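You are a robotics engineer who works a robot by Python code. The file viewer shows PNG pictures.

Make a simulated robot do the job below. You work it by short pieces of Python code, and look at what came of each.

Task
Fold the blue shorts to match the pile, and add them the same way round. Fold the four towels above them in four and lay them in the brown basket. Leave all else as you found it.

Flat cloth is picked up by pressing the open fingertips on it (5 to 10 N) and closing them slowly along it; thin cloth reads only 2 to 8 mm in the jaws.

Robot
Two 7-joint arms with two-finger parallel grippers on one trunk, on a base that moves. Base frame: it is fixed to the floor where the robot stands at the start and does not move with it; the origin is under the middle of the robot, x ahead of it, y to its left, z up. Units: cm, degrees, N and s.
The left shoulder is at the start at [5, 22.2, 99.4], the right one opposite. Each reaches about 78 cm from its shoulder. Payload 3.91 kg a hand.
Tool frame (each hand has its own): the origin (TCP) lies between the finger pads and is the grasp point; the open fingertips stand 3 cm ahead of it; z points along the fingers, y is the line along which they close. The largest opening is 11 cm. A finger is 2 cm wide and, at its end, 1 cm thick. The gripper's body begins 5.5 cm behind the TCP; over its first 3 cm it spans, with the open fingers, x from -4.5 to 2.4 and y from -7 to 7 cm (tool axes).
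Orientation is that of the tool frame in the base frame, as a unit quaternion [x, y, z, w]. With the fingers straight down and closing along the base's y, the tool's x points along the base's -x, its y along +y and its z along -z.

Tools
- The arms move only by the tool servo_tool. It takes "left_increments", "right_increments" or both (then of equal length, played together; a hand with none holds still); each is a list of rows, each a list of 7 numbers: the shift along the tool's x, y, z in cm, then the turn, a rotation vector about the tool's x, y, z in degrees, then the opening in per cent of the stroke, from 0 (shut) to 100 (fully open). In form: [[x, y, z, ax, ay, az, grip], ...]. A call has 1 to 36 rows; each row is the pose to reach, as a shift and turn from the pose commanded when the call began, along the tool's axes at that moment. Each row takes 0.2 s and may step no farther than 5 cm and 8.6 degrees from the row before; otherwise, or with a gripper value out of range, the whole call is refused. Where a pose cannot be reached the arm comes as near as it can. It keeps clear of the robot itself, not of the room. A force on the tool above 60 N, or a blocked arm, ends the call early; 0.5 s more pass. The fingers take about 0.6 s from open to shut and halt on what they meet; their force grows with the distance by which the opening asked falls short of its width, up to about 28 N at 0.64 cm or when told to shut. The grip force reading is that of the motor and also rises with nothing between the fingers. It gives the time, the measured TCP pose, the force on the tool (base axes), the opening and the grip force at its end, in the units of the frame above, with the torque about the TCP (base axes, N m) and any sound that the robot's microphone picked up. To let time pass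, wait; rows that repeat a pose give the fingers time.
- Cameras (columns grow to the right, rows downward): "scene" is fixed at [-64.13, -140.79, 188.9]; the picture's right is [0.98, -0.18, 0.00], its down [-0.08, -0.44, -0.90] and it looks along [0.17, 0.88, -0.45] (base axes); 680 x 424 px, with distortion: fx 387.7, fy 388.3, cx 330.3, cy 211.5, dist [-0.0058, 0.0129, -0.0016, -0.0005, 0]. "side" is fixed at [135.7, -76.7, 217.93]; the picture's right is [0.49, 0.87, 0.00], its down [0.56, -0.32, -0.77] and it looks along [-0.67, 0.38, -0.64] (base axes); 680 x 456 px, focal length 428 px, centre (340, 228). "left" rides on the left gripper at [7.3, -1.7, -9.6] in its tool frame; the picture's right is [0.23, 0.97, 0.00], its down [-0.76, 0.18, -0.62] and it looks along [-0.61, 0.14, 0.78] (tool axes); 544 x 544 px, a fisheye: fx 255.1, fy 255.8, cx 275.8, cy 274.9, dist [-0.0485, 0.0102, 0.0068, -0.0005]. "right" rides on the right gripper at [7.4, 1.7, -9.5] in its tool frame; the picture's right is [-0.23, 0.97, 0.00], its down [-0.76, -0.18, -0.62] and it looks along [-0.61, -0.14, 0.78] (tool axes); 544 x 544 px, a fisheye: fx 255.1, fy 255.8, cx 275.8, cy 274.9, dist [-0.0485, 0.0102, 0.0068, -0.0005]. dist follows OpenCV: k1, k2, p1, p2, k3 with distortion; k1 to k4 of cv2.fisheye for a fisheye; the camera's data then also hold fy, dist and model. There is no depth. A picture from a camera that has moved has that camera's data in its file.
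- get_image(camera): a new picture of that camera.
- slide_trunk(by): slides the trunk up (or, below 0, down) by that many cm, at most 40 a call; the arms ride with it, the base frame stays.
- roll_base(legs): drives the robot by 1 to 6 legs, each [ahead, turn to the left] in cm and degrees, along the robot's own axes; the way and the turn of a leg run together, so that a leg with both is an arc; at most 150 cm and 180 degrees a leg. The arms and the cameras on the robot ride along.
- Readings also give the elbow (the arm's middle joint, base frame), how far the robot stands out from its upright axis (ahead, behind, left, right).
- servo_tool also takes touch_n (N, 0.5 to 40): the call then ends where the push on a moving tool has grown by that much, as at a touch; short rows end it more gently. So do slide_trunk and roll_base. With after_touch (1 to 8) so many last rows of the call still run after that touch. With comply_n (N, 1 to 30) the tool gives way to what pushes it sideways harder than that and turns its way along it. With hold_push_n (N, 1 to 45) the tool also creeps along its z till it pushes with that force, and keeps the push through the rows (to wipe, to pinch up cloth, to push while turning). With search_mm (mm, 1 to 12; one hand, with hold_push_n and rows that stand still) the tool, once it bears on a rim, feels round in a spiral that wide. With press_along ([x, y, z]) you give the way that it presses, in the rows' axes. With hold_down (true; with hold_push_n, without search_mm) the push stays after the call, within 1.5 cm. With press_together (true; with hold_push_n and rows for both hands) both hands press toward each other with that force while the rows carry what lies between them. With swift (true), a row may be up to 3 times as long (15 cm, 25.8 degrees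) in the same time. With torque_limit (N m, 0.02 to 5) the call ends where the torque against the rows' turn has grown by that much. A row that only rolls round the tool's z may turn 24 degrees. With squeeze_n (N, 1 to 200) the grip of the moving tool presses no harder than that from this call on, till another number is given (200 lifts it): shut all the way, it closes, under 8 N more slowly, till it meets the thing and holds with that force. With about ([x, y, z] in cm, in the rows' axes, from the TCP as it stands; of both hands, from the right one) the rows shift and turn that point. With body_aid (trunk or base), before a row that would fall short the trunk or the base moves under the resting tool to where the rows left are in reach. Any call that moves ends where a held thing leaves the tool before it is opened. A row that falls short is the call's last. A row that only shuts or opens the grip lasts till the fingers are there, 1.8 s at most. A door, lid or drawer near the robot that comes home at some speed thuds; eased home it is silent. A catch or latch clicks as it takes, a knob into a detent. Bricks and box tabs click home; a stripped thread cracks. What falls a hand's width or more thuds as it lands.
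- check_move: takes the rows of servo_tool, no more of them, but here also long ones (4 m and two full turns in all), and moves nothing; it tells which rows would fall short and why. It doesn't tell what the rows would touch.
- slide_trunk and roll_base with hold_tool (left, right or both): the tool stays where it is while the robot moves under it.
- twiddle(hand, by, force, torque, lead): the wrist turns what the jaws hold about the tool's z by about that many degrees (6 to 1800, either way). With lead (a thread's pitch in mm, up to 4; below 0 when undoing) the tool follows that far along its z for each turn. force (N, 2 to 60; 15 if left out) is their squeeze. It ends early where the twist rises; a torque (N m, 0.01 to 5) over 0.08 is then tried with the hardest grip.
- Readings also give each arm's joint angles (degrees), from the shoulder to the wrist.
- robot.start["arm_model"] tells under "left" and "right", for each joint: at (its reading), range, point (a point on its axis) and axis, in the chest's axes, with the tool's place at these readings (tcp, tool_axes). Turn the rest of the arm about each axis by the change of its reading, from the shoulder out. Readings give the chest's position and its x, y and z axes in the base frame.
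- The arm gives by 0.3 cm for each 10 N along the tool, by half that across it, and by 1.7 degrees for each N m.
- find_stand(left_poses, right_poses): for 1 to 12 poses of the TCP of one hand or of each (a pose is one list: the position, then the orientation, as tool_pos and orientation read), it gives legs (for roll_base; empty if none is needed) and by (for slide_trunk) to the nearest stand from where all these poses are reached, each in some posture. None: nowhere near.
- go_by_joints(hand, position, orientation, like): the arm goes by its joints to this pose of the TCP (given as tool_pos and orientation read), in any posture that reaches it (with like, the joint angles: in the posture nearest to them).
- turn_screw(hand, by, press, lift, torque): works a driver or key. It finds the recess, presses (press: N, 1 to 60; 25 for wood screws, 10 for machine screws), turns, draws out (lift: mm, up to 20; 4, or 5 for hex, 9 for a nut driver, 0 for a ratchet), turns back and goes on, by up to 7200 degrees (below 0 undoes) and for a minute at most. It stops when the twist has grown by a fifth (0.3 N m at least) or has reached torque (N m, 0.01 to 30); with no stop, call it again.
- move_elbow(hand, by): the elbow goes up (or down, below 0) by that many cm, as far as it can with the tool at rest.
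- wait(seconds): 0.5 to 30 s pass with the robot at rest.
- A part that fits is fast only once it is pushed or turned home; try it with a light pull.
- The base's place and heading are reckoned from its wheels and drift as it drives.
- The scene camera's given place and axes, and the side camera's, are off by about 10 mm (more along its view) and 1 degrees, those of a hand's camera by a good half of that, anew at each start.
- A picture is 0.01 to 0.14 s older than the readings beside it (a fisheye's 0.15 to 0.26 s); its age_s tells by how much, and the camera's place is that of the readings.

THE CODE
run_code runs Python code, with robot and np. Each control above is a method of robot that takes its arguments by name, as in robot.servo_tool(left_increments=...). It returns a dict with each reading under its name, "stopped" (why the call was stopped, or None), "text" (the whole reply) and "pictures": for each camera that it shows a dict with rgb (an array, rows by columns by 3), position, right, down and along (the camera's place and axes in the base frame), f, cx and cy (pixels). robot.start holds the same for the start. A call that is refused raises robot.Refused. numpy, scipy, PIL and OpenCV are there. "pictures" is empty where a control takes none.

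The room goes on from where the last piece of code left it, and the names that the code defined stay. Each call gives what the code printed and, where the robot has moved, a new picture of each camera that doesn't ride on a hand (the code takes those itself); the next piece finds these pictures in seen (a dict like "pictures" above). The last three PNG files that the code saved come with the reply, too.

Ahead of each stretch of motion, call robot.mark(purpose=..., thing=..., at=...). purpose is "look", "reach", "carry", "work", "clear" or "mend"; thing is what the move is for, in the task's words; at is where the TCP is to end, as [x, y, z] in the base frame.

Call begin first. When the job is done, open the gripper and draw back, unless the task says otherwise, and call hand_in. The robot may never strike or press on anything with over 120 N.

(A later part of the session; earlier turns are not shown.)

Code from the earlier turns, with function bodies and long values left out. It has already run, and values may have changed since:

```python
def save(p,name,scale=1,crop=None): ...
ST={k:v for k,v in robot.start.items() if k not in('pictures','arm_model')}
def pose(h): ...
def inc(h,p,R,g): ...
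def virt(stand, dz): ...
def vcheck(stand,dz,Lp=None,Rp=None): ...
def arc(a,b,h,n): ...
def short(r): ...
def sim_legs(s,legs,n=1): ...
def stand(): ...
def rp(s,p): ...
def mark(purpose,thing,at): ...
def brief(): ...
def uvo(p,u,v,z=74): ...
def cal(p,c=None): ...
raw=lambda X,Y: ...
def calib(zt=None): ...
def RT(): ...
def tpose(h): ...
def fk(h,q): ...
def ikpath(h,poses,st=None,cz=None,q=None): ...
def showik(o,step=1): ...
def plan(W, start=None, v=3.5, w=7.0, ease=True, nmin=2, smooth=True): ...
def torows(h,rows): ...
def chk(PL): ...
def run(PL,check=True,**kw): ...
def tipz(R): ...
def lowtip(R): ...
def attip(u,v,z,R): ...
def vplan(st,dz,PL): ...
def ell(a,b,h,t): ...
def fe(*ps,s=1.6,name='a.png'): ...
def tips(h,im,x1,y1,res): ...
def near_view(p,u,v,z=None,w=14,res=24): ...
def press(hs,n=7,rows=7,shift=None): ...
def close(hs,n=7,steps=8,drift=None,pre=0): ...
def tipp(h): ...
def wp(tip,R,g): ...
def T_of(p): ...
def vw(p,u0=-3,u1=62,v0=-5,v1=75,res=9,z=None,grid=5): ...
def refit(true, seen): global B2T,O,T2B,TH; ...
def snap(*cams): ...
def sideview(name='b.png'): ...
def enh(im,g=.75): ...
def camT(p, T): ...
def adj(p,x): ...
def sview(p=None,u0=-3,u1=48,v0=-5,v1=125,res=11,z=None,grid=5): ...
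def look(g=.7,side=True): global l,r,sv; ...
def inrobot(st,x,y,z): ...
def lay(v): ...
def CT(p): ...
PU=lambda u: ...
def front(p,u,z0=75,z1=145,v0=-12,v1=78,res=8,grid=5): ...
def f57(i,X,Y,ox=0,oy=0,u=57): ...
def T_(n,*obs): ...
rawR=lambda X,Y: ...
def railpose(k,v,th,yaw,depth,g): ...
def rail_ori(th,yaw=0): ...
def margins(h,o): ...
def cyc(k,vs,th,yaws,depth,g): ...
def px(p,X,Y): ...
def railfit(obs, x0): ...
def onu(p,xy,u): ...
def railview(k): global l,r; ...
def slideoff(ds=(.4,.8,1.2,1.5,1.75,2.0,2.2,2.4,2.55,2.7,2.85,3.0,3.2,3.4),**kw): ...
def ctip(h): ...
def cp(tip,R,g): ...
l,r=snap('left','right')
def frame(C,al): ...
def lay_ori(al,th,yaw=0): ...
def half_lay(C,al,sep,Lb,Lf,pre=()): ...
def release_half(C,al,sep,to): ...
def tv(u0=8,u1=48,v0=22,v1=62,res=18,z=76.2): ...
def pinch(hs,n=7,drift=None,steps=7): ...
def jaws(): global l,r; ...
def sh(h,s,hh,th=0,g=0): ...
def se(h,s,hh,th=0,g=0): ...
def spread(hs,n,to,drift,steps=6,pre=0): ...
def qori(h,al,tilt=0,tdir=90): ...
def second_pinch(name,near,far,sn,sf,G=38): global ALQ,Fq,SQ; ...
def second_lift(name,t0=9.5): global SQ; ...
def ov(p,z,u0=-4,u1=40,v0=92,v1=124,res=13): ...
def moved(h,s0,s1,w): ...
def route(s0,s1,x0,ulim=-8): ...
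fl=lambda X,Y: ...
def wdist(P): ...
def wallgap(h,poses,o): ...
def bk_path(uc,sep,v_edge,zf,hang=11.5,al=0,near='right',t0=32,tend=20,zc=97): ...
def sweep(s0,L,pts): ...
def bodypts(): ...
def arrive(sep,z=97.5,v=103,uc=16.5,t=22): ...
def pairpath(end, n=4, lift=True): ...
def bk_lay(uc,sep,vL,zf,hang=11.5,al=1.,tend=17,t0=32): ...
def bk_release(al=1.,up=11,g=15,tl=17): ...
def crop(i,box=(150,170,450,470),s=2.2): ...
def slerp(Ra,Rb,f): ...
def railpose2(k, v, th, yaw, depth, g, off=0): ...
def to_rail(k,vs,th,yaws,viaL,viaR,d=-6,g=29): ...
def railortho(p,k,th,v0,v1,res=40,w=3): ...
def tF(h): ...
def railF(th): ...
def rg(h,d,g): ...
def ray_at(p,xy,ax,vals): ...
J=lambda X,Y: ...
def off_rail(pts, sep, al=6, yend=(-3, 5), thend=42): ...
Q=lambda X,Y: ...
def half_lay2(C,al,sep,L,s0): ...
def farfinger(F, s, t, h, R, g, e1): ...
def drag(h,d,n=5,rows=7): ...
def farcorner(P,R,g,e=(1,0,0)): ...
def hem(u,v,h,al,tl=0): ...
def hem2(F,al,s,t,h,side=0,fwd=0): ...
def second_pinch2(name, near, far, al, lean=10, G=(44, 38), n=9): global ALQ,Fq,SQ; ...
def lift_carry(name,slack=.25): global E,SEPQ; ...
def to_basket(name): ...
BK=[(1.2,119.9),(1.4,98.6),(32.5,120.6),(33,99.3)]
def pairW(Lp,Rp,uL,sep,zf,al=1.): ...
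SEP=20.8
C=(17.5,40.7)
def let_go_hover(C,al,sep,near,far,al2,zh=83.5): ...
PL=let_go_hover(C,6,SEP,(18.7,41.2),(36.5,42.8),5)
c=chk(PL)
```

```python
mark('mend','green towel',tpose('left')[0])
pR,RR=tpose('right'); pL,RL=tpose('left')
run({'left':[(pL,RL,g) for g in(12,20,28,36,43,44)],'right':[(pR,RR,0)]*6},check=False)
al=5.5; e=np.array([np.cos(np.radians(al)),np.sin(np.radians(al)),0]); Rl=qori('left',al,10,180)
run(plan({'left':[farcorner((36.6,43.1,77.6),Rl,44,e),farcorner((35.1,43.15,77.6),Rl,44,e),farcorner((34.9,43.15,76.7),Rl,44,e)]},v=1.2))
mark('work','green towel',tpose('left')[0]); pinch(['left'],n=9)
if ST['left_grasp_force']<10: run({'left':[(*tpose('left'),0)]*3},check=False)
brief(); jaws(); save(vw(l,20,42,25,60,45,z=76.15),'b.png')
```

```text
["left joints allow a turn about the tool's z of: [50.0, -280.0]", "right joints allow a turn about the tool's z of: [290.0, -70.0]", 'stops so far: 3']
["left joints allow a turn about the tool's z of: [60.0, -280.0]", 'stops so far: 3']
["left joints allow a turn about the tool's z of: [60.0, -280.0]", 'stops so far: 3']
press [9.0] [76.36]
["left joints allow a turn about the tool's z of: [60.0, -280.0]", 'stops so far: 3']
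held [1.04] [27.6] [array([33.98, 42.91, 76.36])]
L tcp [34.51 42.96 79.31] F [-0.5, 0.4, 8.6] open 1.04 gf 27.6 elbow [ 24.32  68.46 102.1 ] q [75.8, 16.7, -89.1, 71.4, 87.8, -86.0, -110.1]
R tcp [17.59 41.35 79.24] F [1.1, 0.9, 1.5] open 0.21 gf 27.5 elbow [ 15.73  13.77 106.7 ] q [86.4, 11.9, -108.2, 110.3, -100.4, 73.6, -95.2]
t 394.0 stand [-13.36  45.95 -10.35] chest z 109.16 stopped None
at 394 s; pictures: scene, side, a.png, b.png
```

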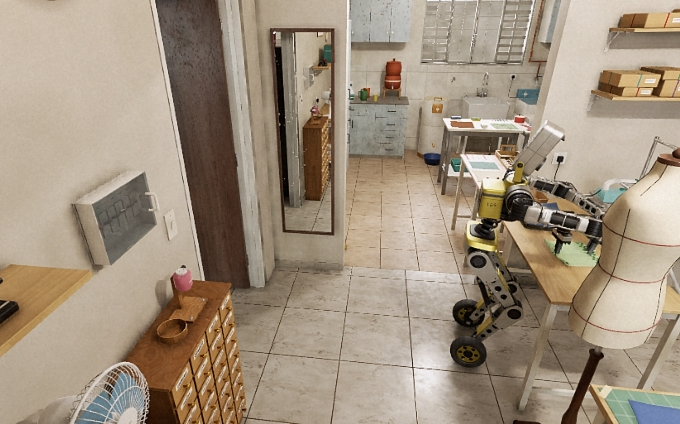

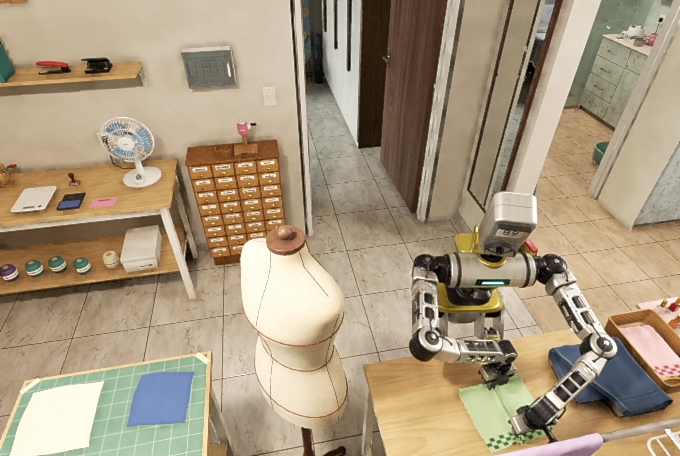

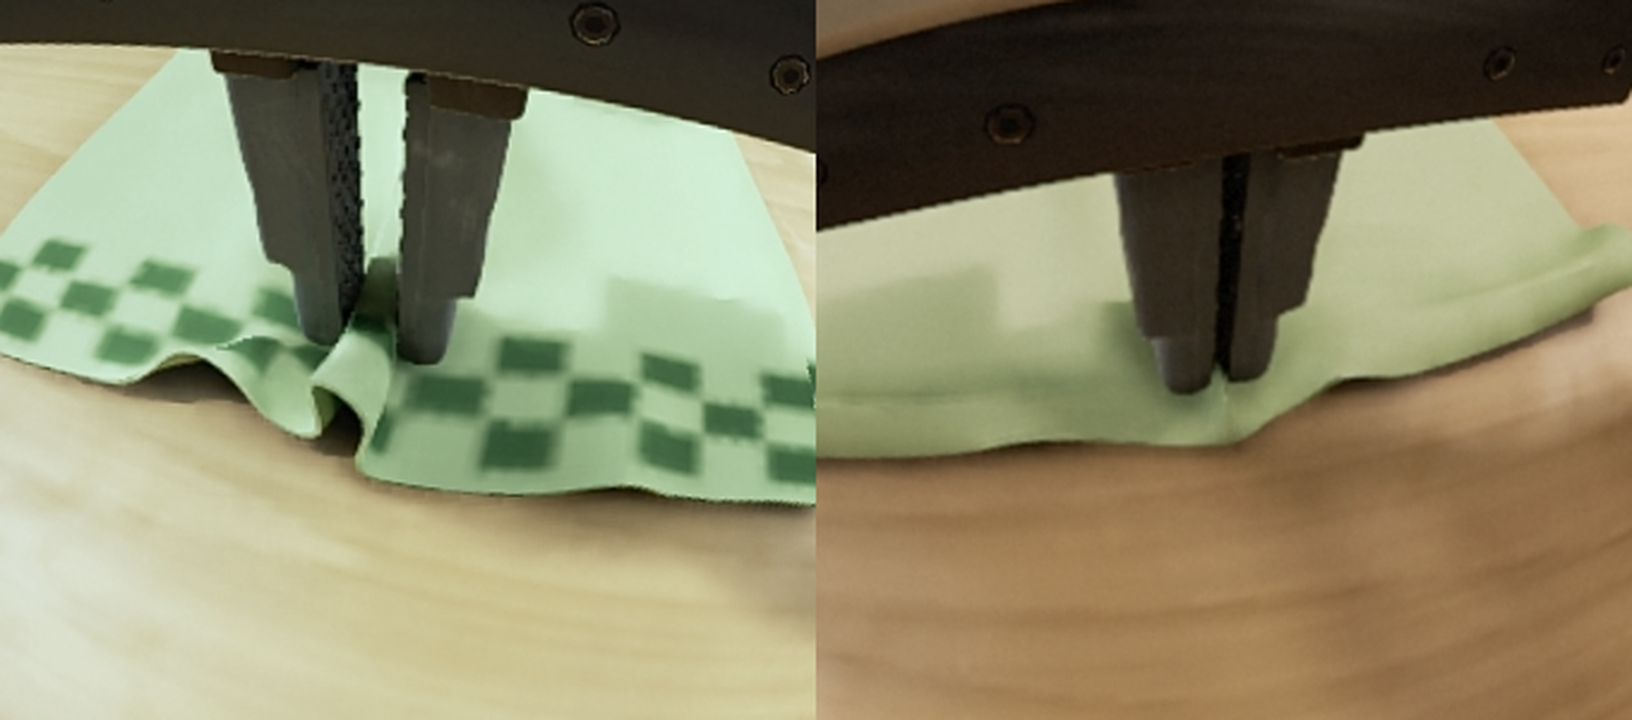

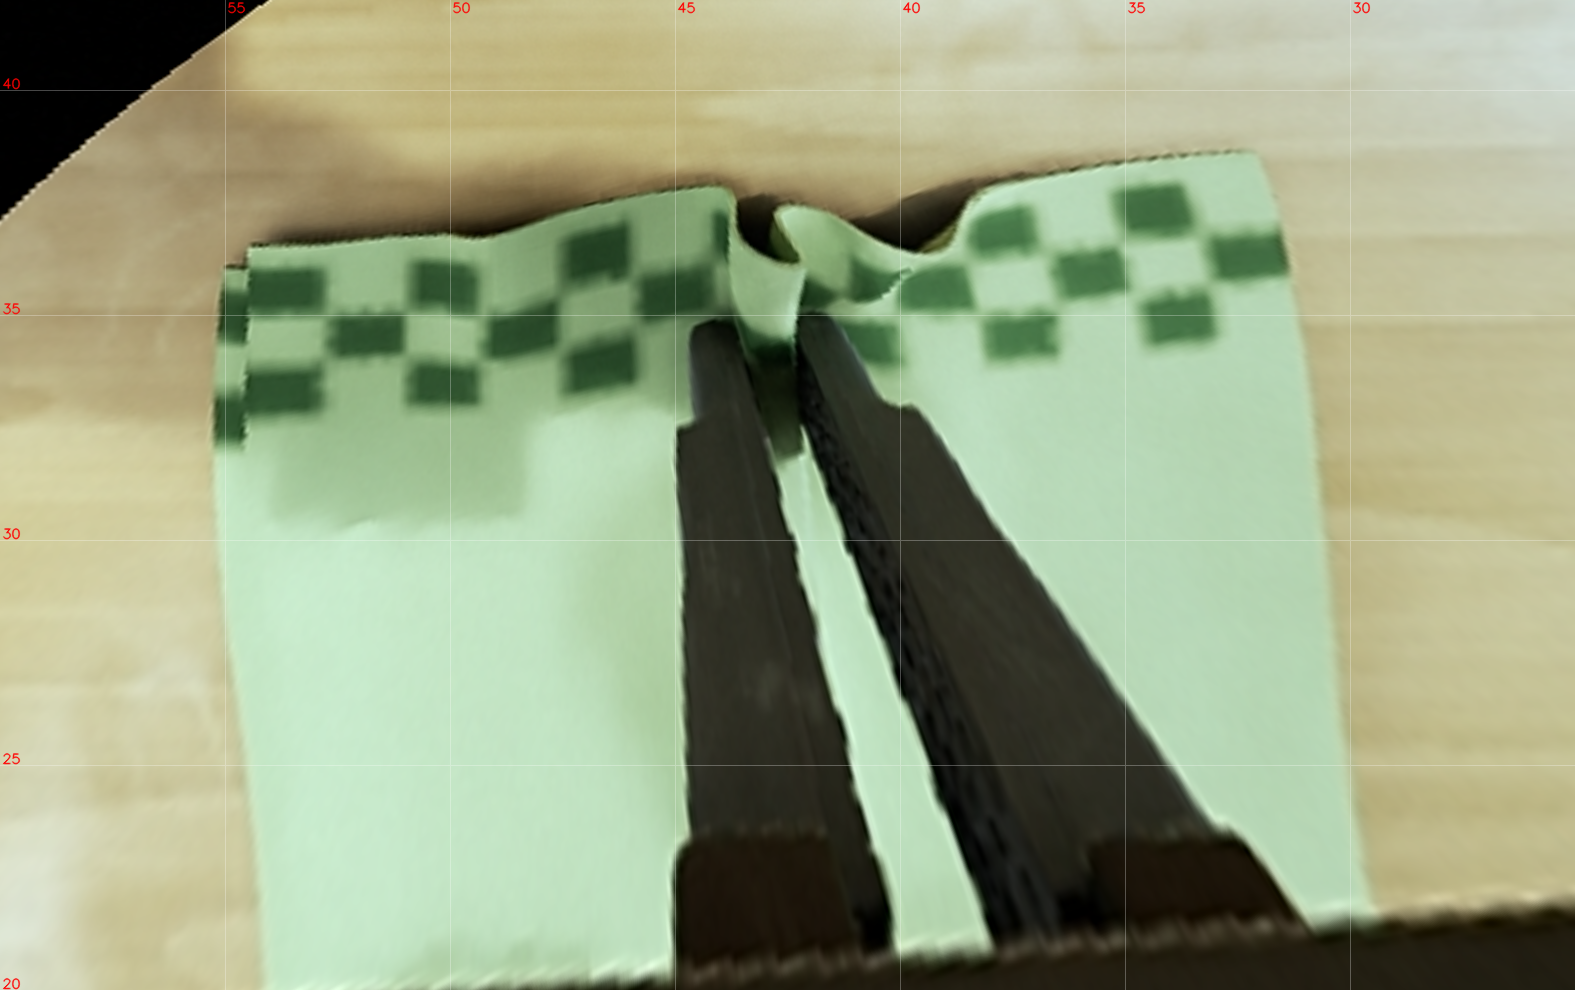

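```python
lift_carry('green towel'); look(side=False)
print(SEPQ)
```

```text
13 ok ['err 0.0 minmargin 4 (j6 @12) form 92.6', 'err 0.0 minmargin 27 (j2 @12) form 38.9']
["left joints allow a turn about the tool's z of: [30.0, -310.0]", "right joints allow a turn about the tool's z of: [80.0, -100.0]", 'stops so far: 3']
L tcp [ 37.35  45.76 100.26] F [-0.3, 0.1, -1.4] open 0.36 gf 9.1 elbow [ 23.81  66.1  118.2 ] q [108.6, 11.9, -100.9, 76.4, 93.9, -104.2, -135.0]
R tcp [ 22.98  52.93 100.69] F [0.9, 0.2, -0.4] open 0.21 gf 27.9 elbow [ 16.27  18.03 115.3 ] q [101.4, 3.8, -83.5, 99.6, -86.2, 74.9, -66.2]
t 397.2 stand [-13.36  45.95 -10.35] chest z 109.16 stopped None
16.194671909241688
at 397 s; pictures: scene, side, a.png
```

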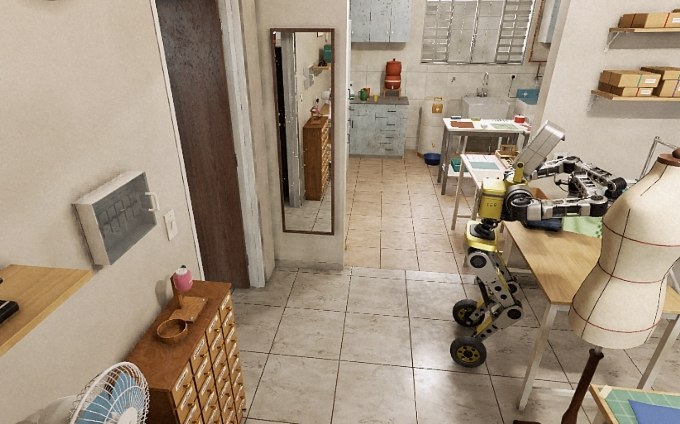

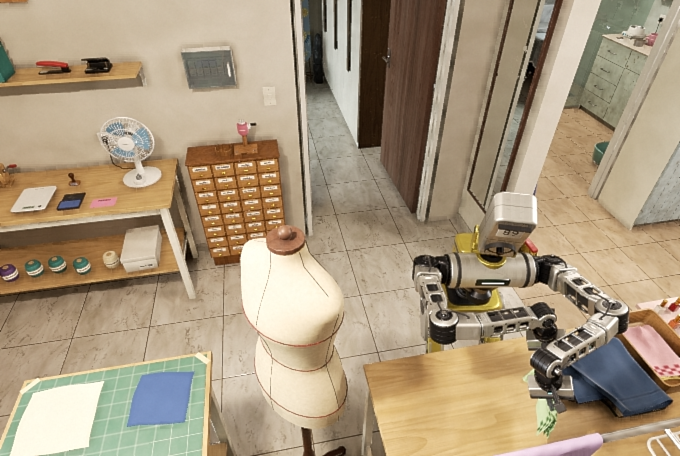

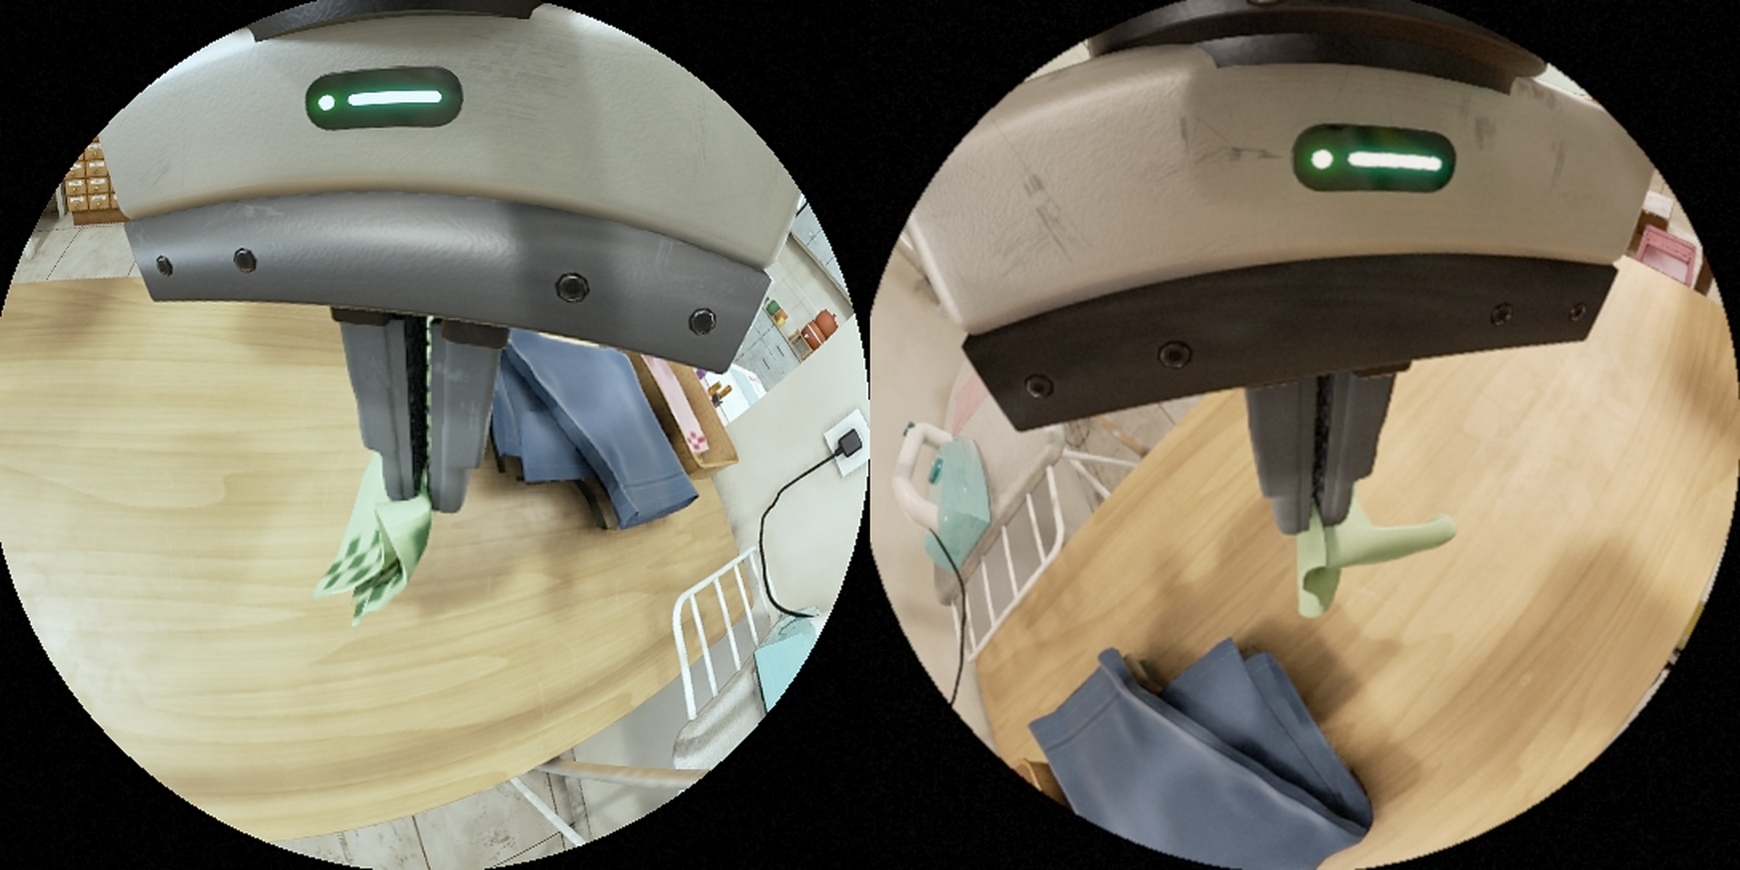

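```python
to_basket('green towel')
```

```text
True 104 [[-18.4, -70.2], [-29.6, 38.3], [19.8, 58.2]] [[-25.5, 58.3, -80.6], [-39.4, 83.8, -42.3], [-20.9, 79.5, 15.9]]
[14.1 11.5]
None
L tcp [ 23.96 104.6  100.26] F [-2.3, 1.8, -0.5] open 0.36 gf 9.2 elbow [  2.28 115.94 118.2 ] q [108.5, 12.2, -100.6, 76.6, 93.6, -104.2, -135.0]
R tcp [  7.97 103.84 100.74] F [-0.3, 0.5, -1.0] open 0.21 gf 27.9 elbow [ 19.01  70.04 115.3 ] q [101.3, 3.9, -83.3, 99.5, -86.0, 75.0, -66.4]
t 405.4 stand [-20.21  80.09  18.85] chest z 109.16 stopped None
at 405 s; pictures: scene, side, a.png, b.png
```

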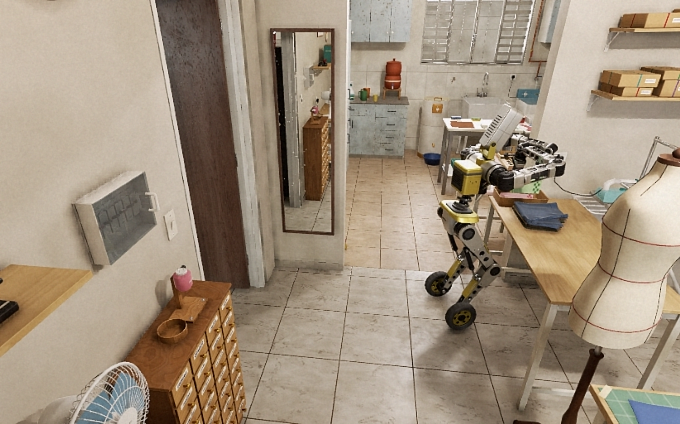

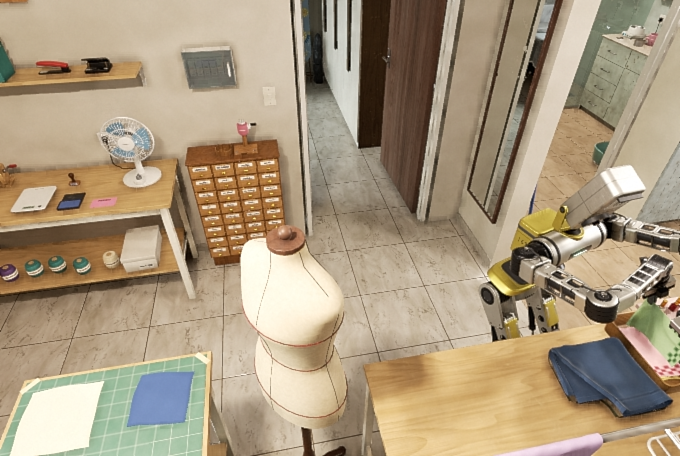

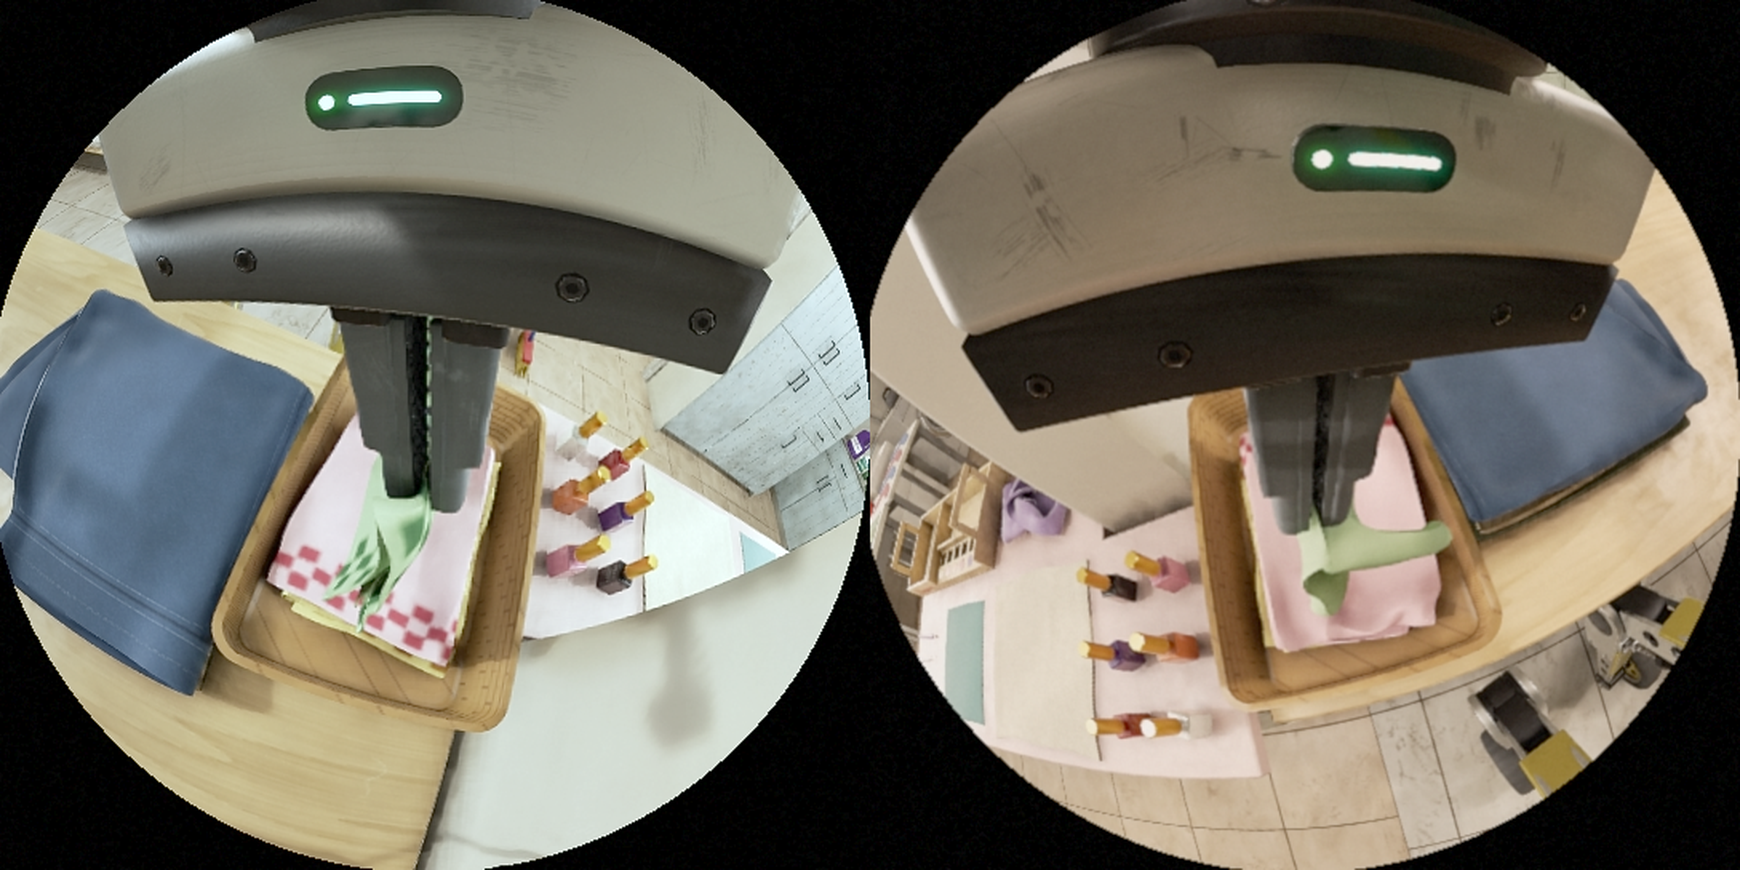

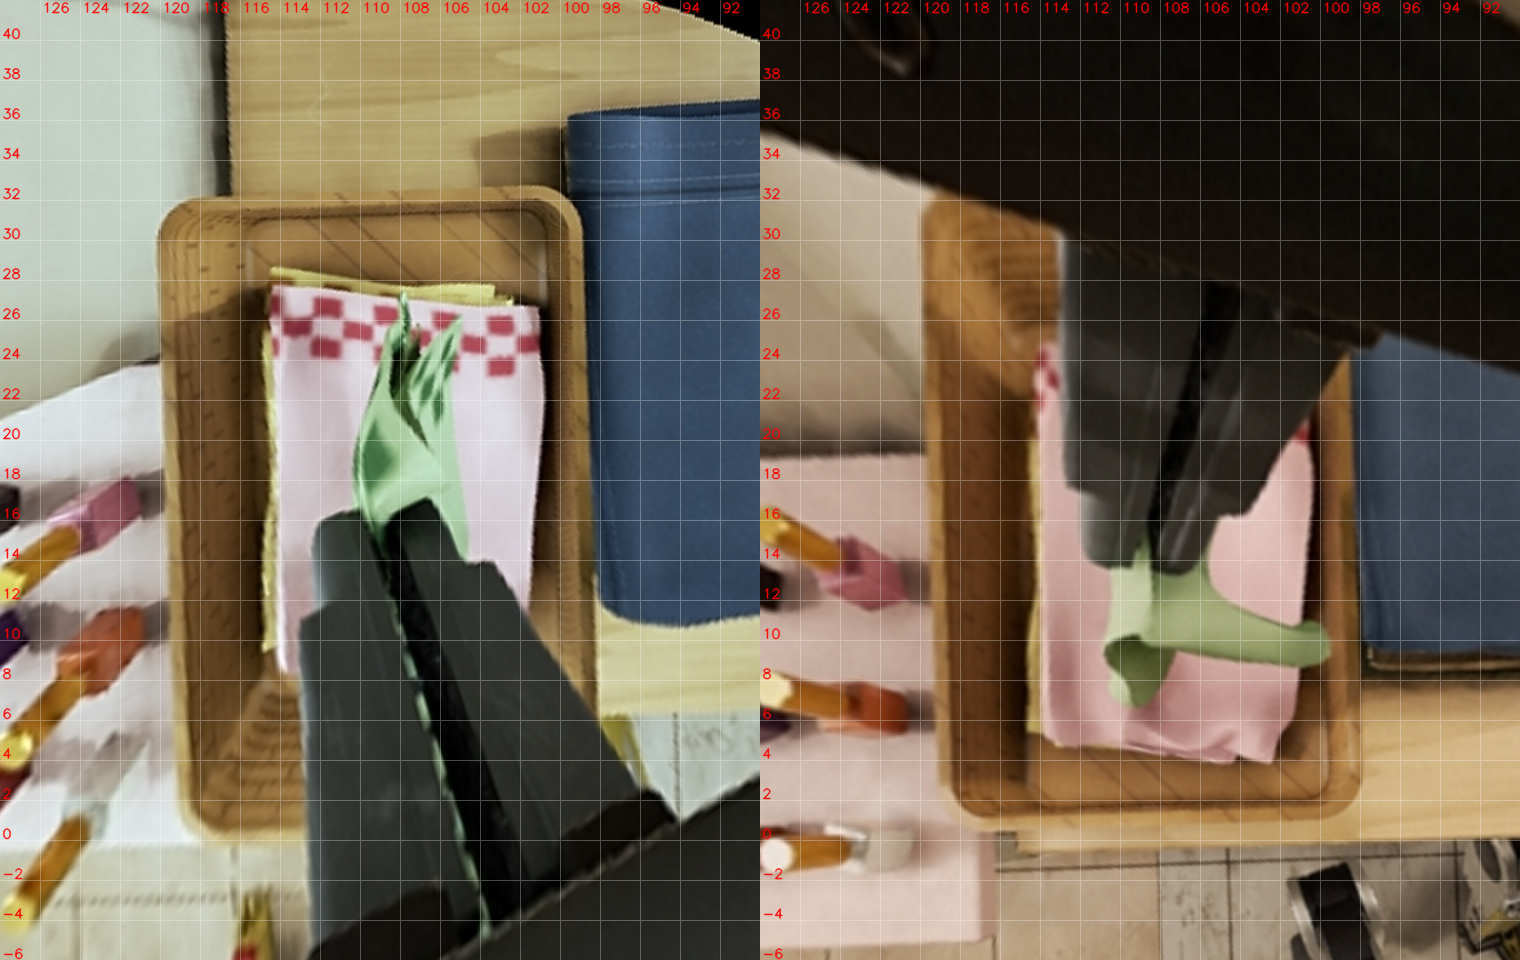

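```python
refit(BK,[(0.6,119.1),(1.2,97.9),(32,120.2),(32.9,98.9)])
Lp=[(104,17.3,16),(101.8,16.2,13),(101.6,12.6,12),(101.6,10.8,12),(104.4,9.2,11),(107.5,6.9,10),(110.5,4,10),(112.9,1.5,10)]
Rp=[(102.5,17.6,16),(99.2,16.4,13),(98.7,12.6,12),(98.7,10.3,12),(102,9.3,12),(106,7.2,13),(110,4.3,15),(112.7,1.8,15)]
ZF=78.3; W=pairW(Lp,Rp,24.4,SEPQ,ZF); PL=plan(W,v=1.9,w=6); c=chk(PL); o={h:ikpath(h,PL[h]) for h in PL}
wg=[wallgap(h,PL[h],o[h]) for h in PL]; print(len(PL['left']),c[:300],[margins(h,o[h]) for h in PL],wg)
if c=='ok' and min(wg)>.5:
    mark('carry','green towel',W['left'][-1][0]); run(PL); brief(); look(side=False)
    save(np.hstack([ov(l,79,-2,36,94,124,24),ov(r,79,-2,36,94,124,24)]),'b.png')
```

```text
dTH 0.7713838995621273 res 0.11088388385716996
17 ok ['err 0.0 minmargin 12 (j6 @0) form 141.7', 'err 0.0 minmargin 9 (j2 @16) form 93.1'] [np.float64(2.2743609929625137), np.float64(11.00344094705412)]
["left joints allow a turn about the tool's z of: [20.0, -320.0]", "right joints allow a turn about the tool's z of: [250.0, -100.0]", 'stops so far: 3']
L tcp [ 24.42 112.58  82.77] F [-2.5, 0.6, 0.4] open 0.36 gf 10.0 elbow [  0.23 122.95 108.8 ] q [90.3, 25.5, -105.5, 77.5, 85.5, -81.1, -143.3]
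R tcp [  8.22 111.81  83.02] F [-0.1, 0.3, -0.6] open 0.21 gf 28.0 elbow [ 14.89  79.22 105.89] q [83.9, -14.5, -98.9, 74.1, -97.9, 67.1, -72.8]
t 410.9 stand [-20.23  81.17  18.07] chest z 109.16 stopped None
at 411 s; pictures: scene, side, a.png, b.png
```

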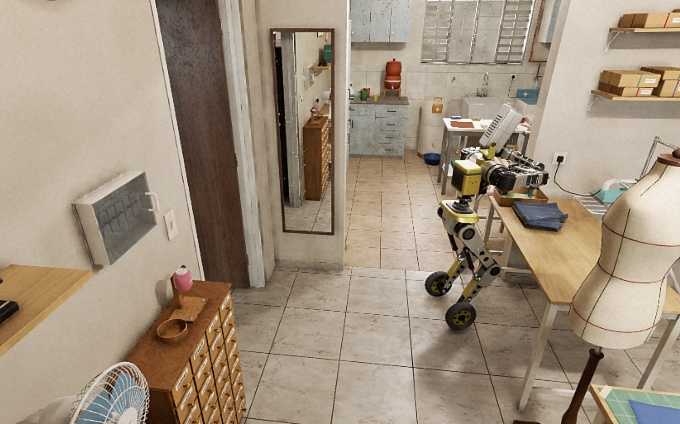

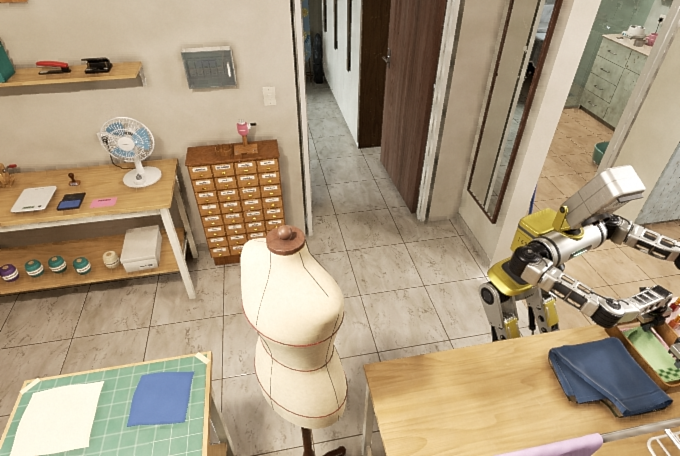

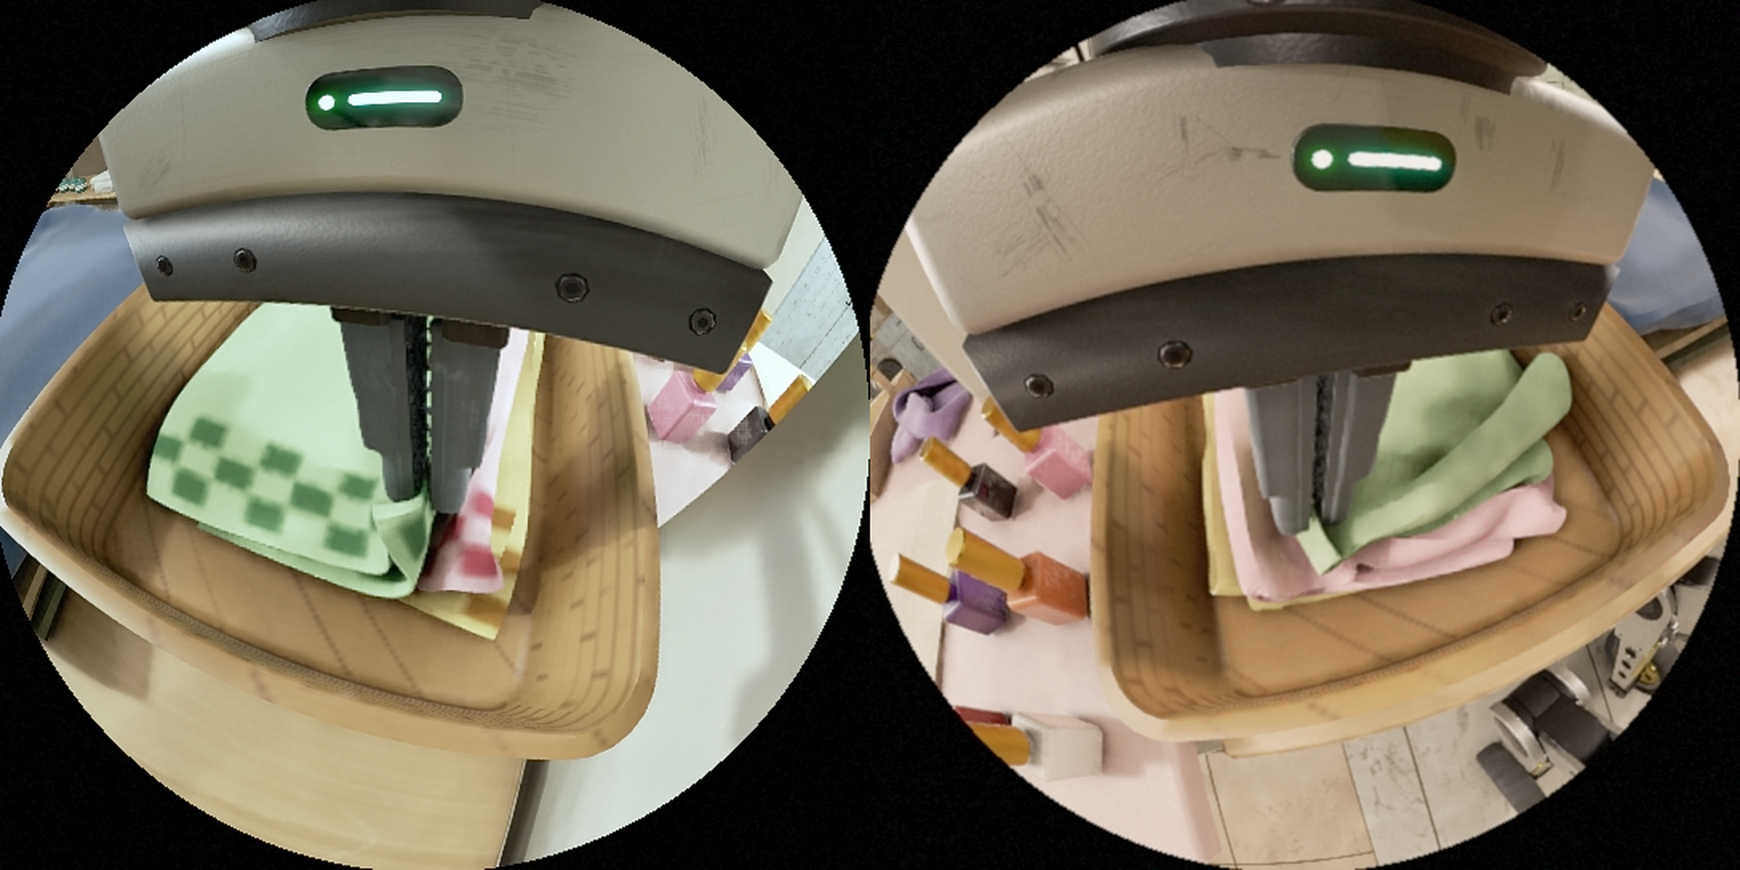

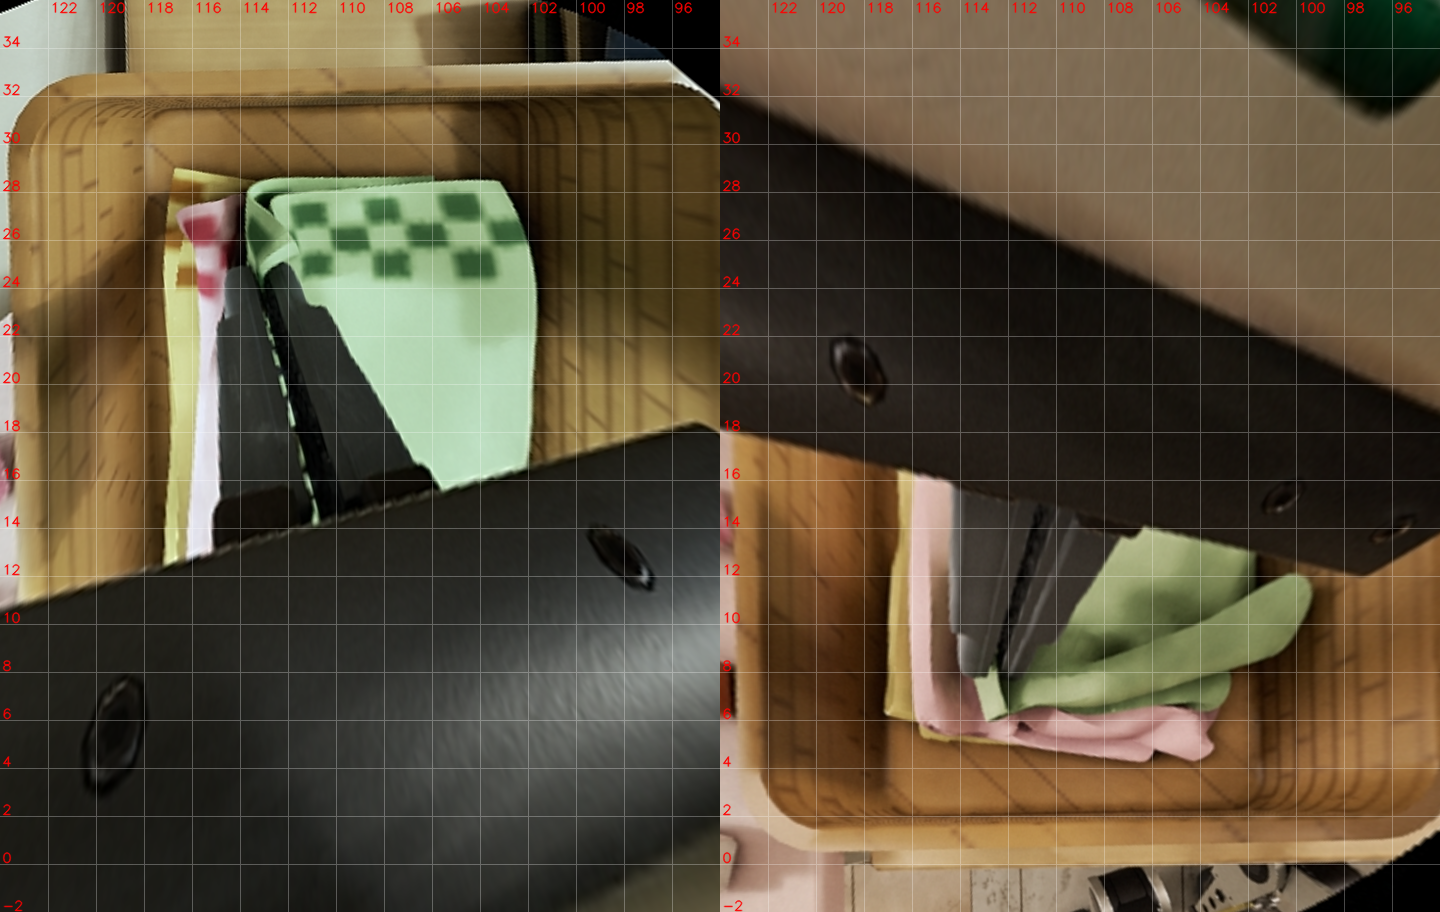

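```python
def bk_finish(dL,dR,al=1.):
    A_={};B_={};C_={}
    for h,d,tl in(('left',dL,10),('right',dR,14)):
        c=ctip(h)+[0,d,-.2]
        A_[h]=[cp(c,qori(h,al,tl),0)]
        B_[h]=[cp(c+[0,.2,.1],qori(h,al,tl),14),cp(c+[0,1.2,1.1],qori(h,al,tl),14)]
        C_[h]=[cp(c+[0,.8,4],qori(h,al,tl+2),16),cp((c[0],107,89),qori(h,al,14),25)]
    Pa=plan(A_,v=.8,ease=False,nmin=2); Pb=plan(B_,start={h:Pa[h][-1] for h in Pa},v=.5,ease=False,nmin=5); Pc=plan(C_,start={h:Pb[h][-1] for h in Pa},v=2.5)
    return {h:Pa[h]+Pb[h]+Pc[h] for h in Pa}
PL=bk_finish(1.,2.); o={h:ikpath(h,PL[h]) for h in PL}; wg=[wallgap(h,PL[h],o[h]) for h in PL]; print(wg)
if min(wg)>-.3:
    mark('clear','green towel',PL['left'][-1][0]); run(PL); look(side=False)
    save(np.hstack([ov(l,79.3,-2,36,94,124,24),ov(r,79.3,-2,36,94,124,24)]),'b.png')
```

```text
[np.float64(0.04170005128160881), np.float64(10.392110819553332)]
["left joints allow a turn about the tool's z of: [30.0, -300.0]", "right joints allow a turn about the tool's z of: [240.0, -100.0]", 'stops so far: 3']
at 414 s; pictures: scene, side, a.png, b.png
```

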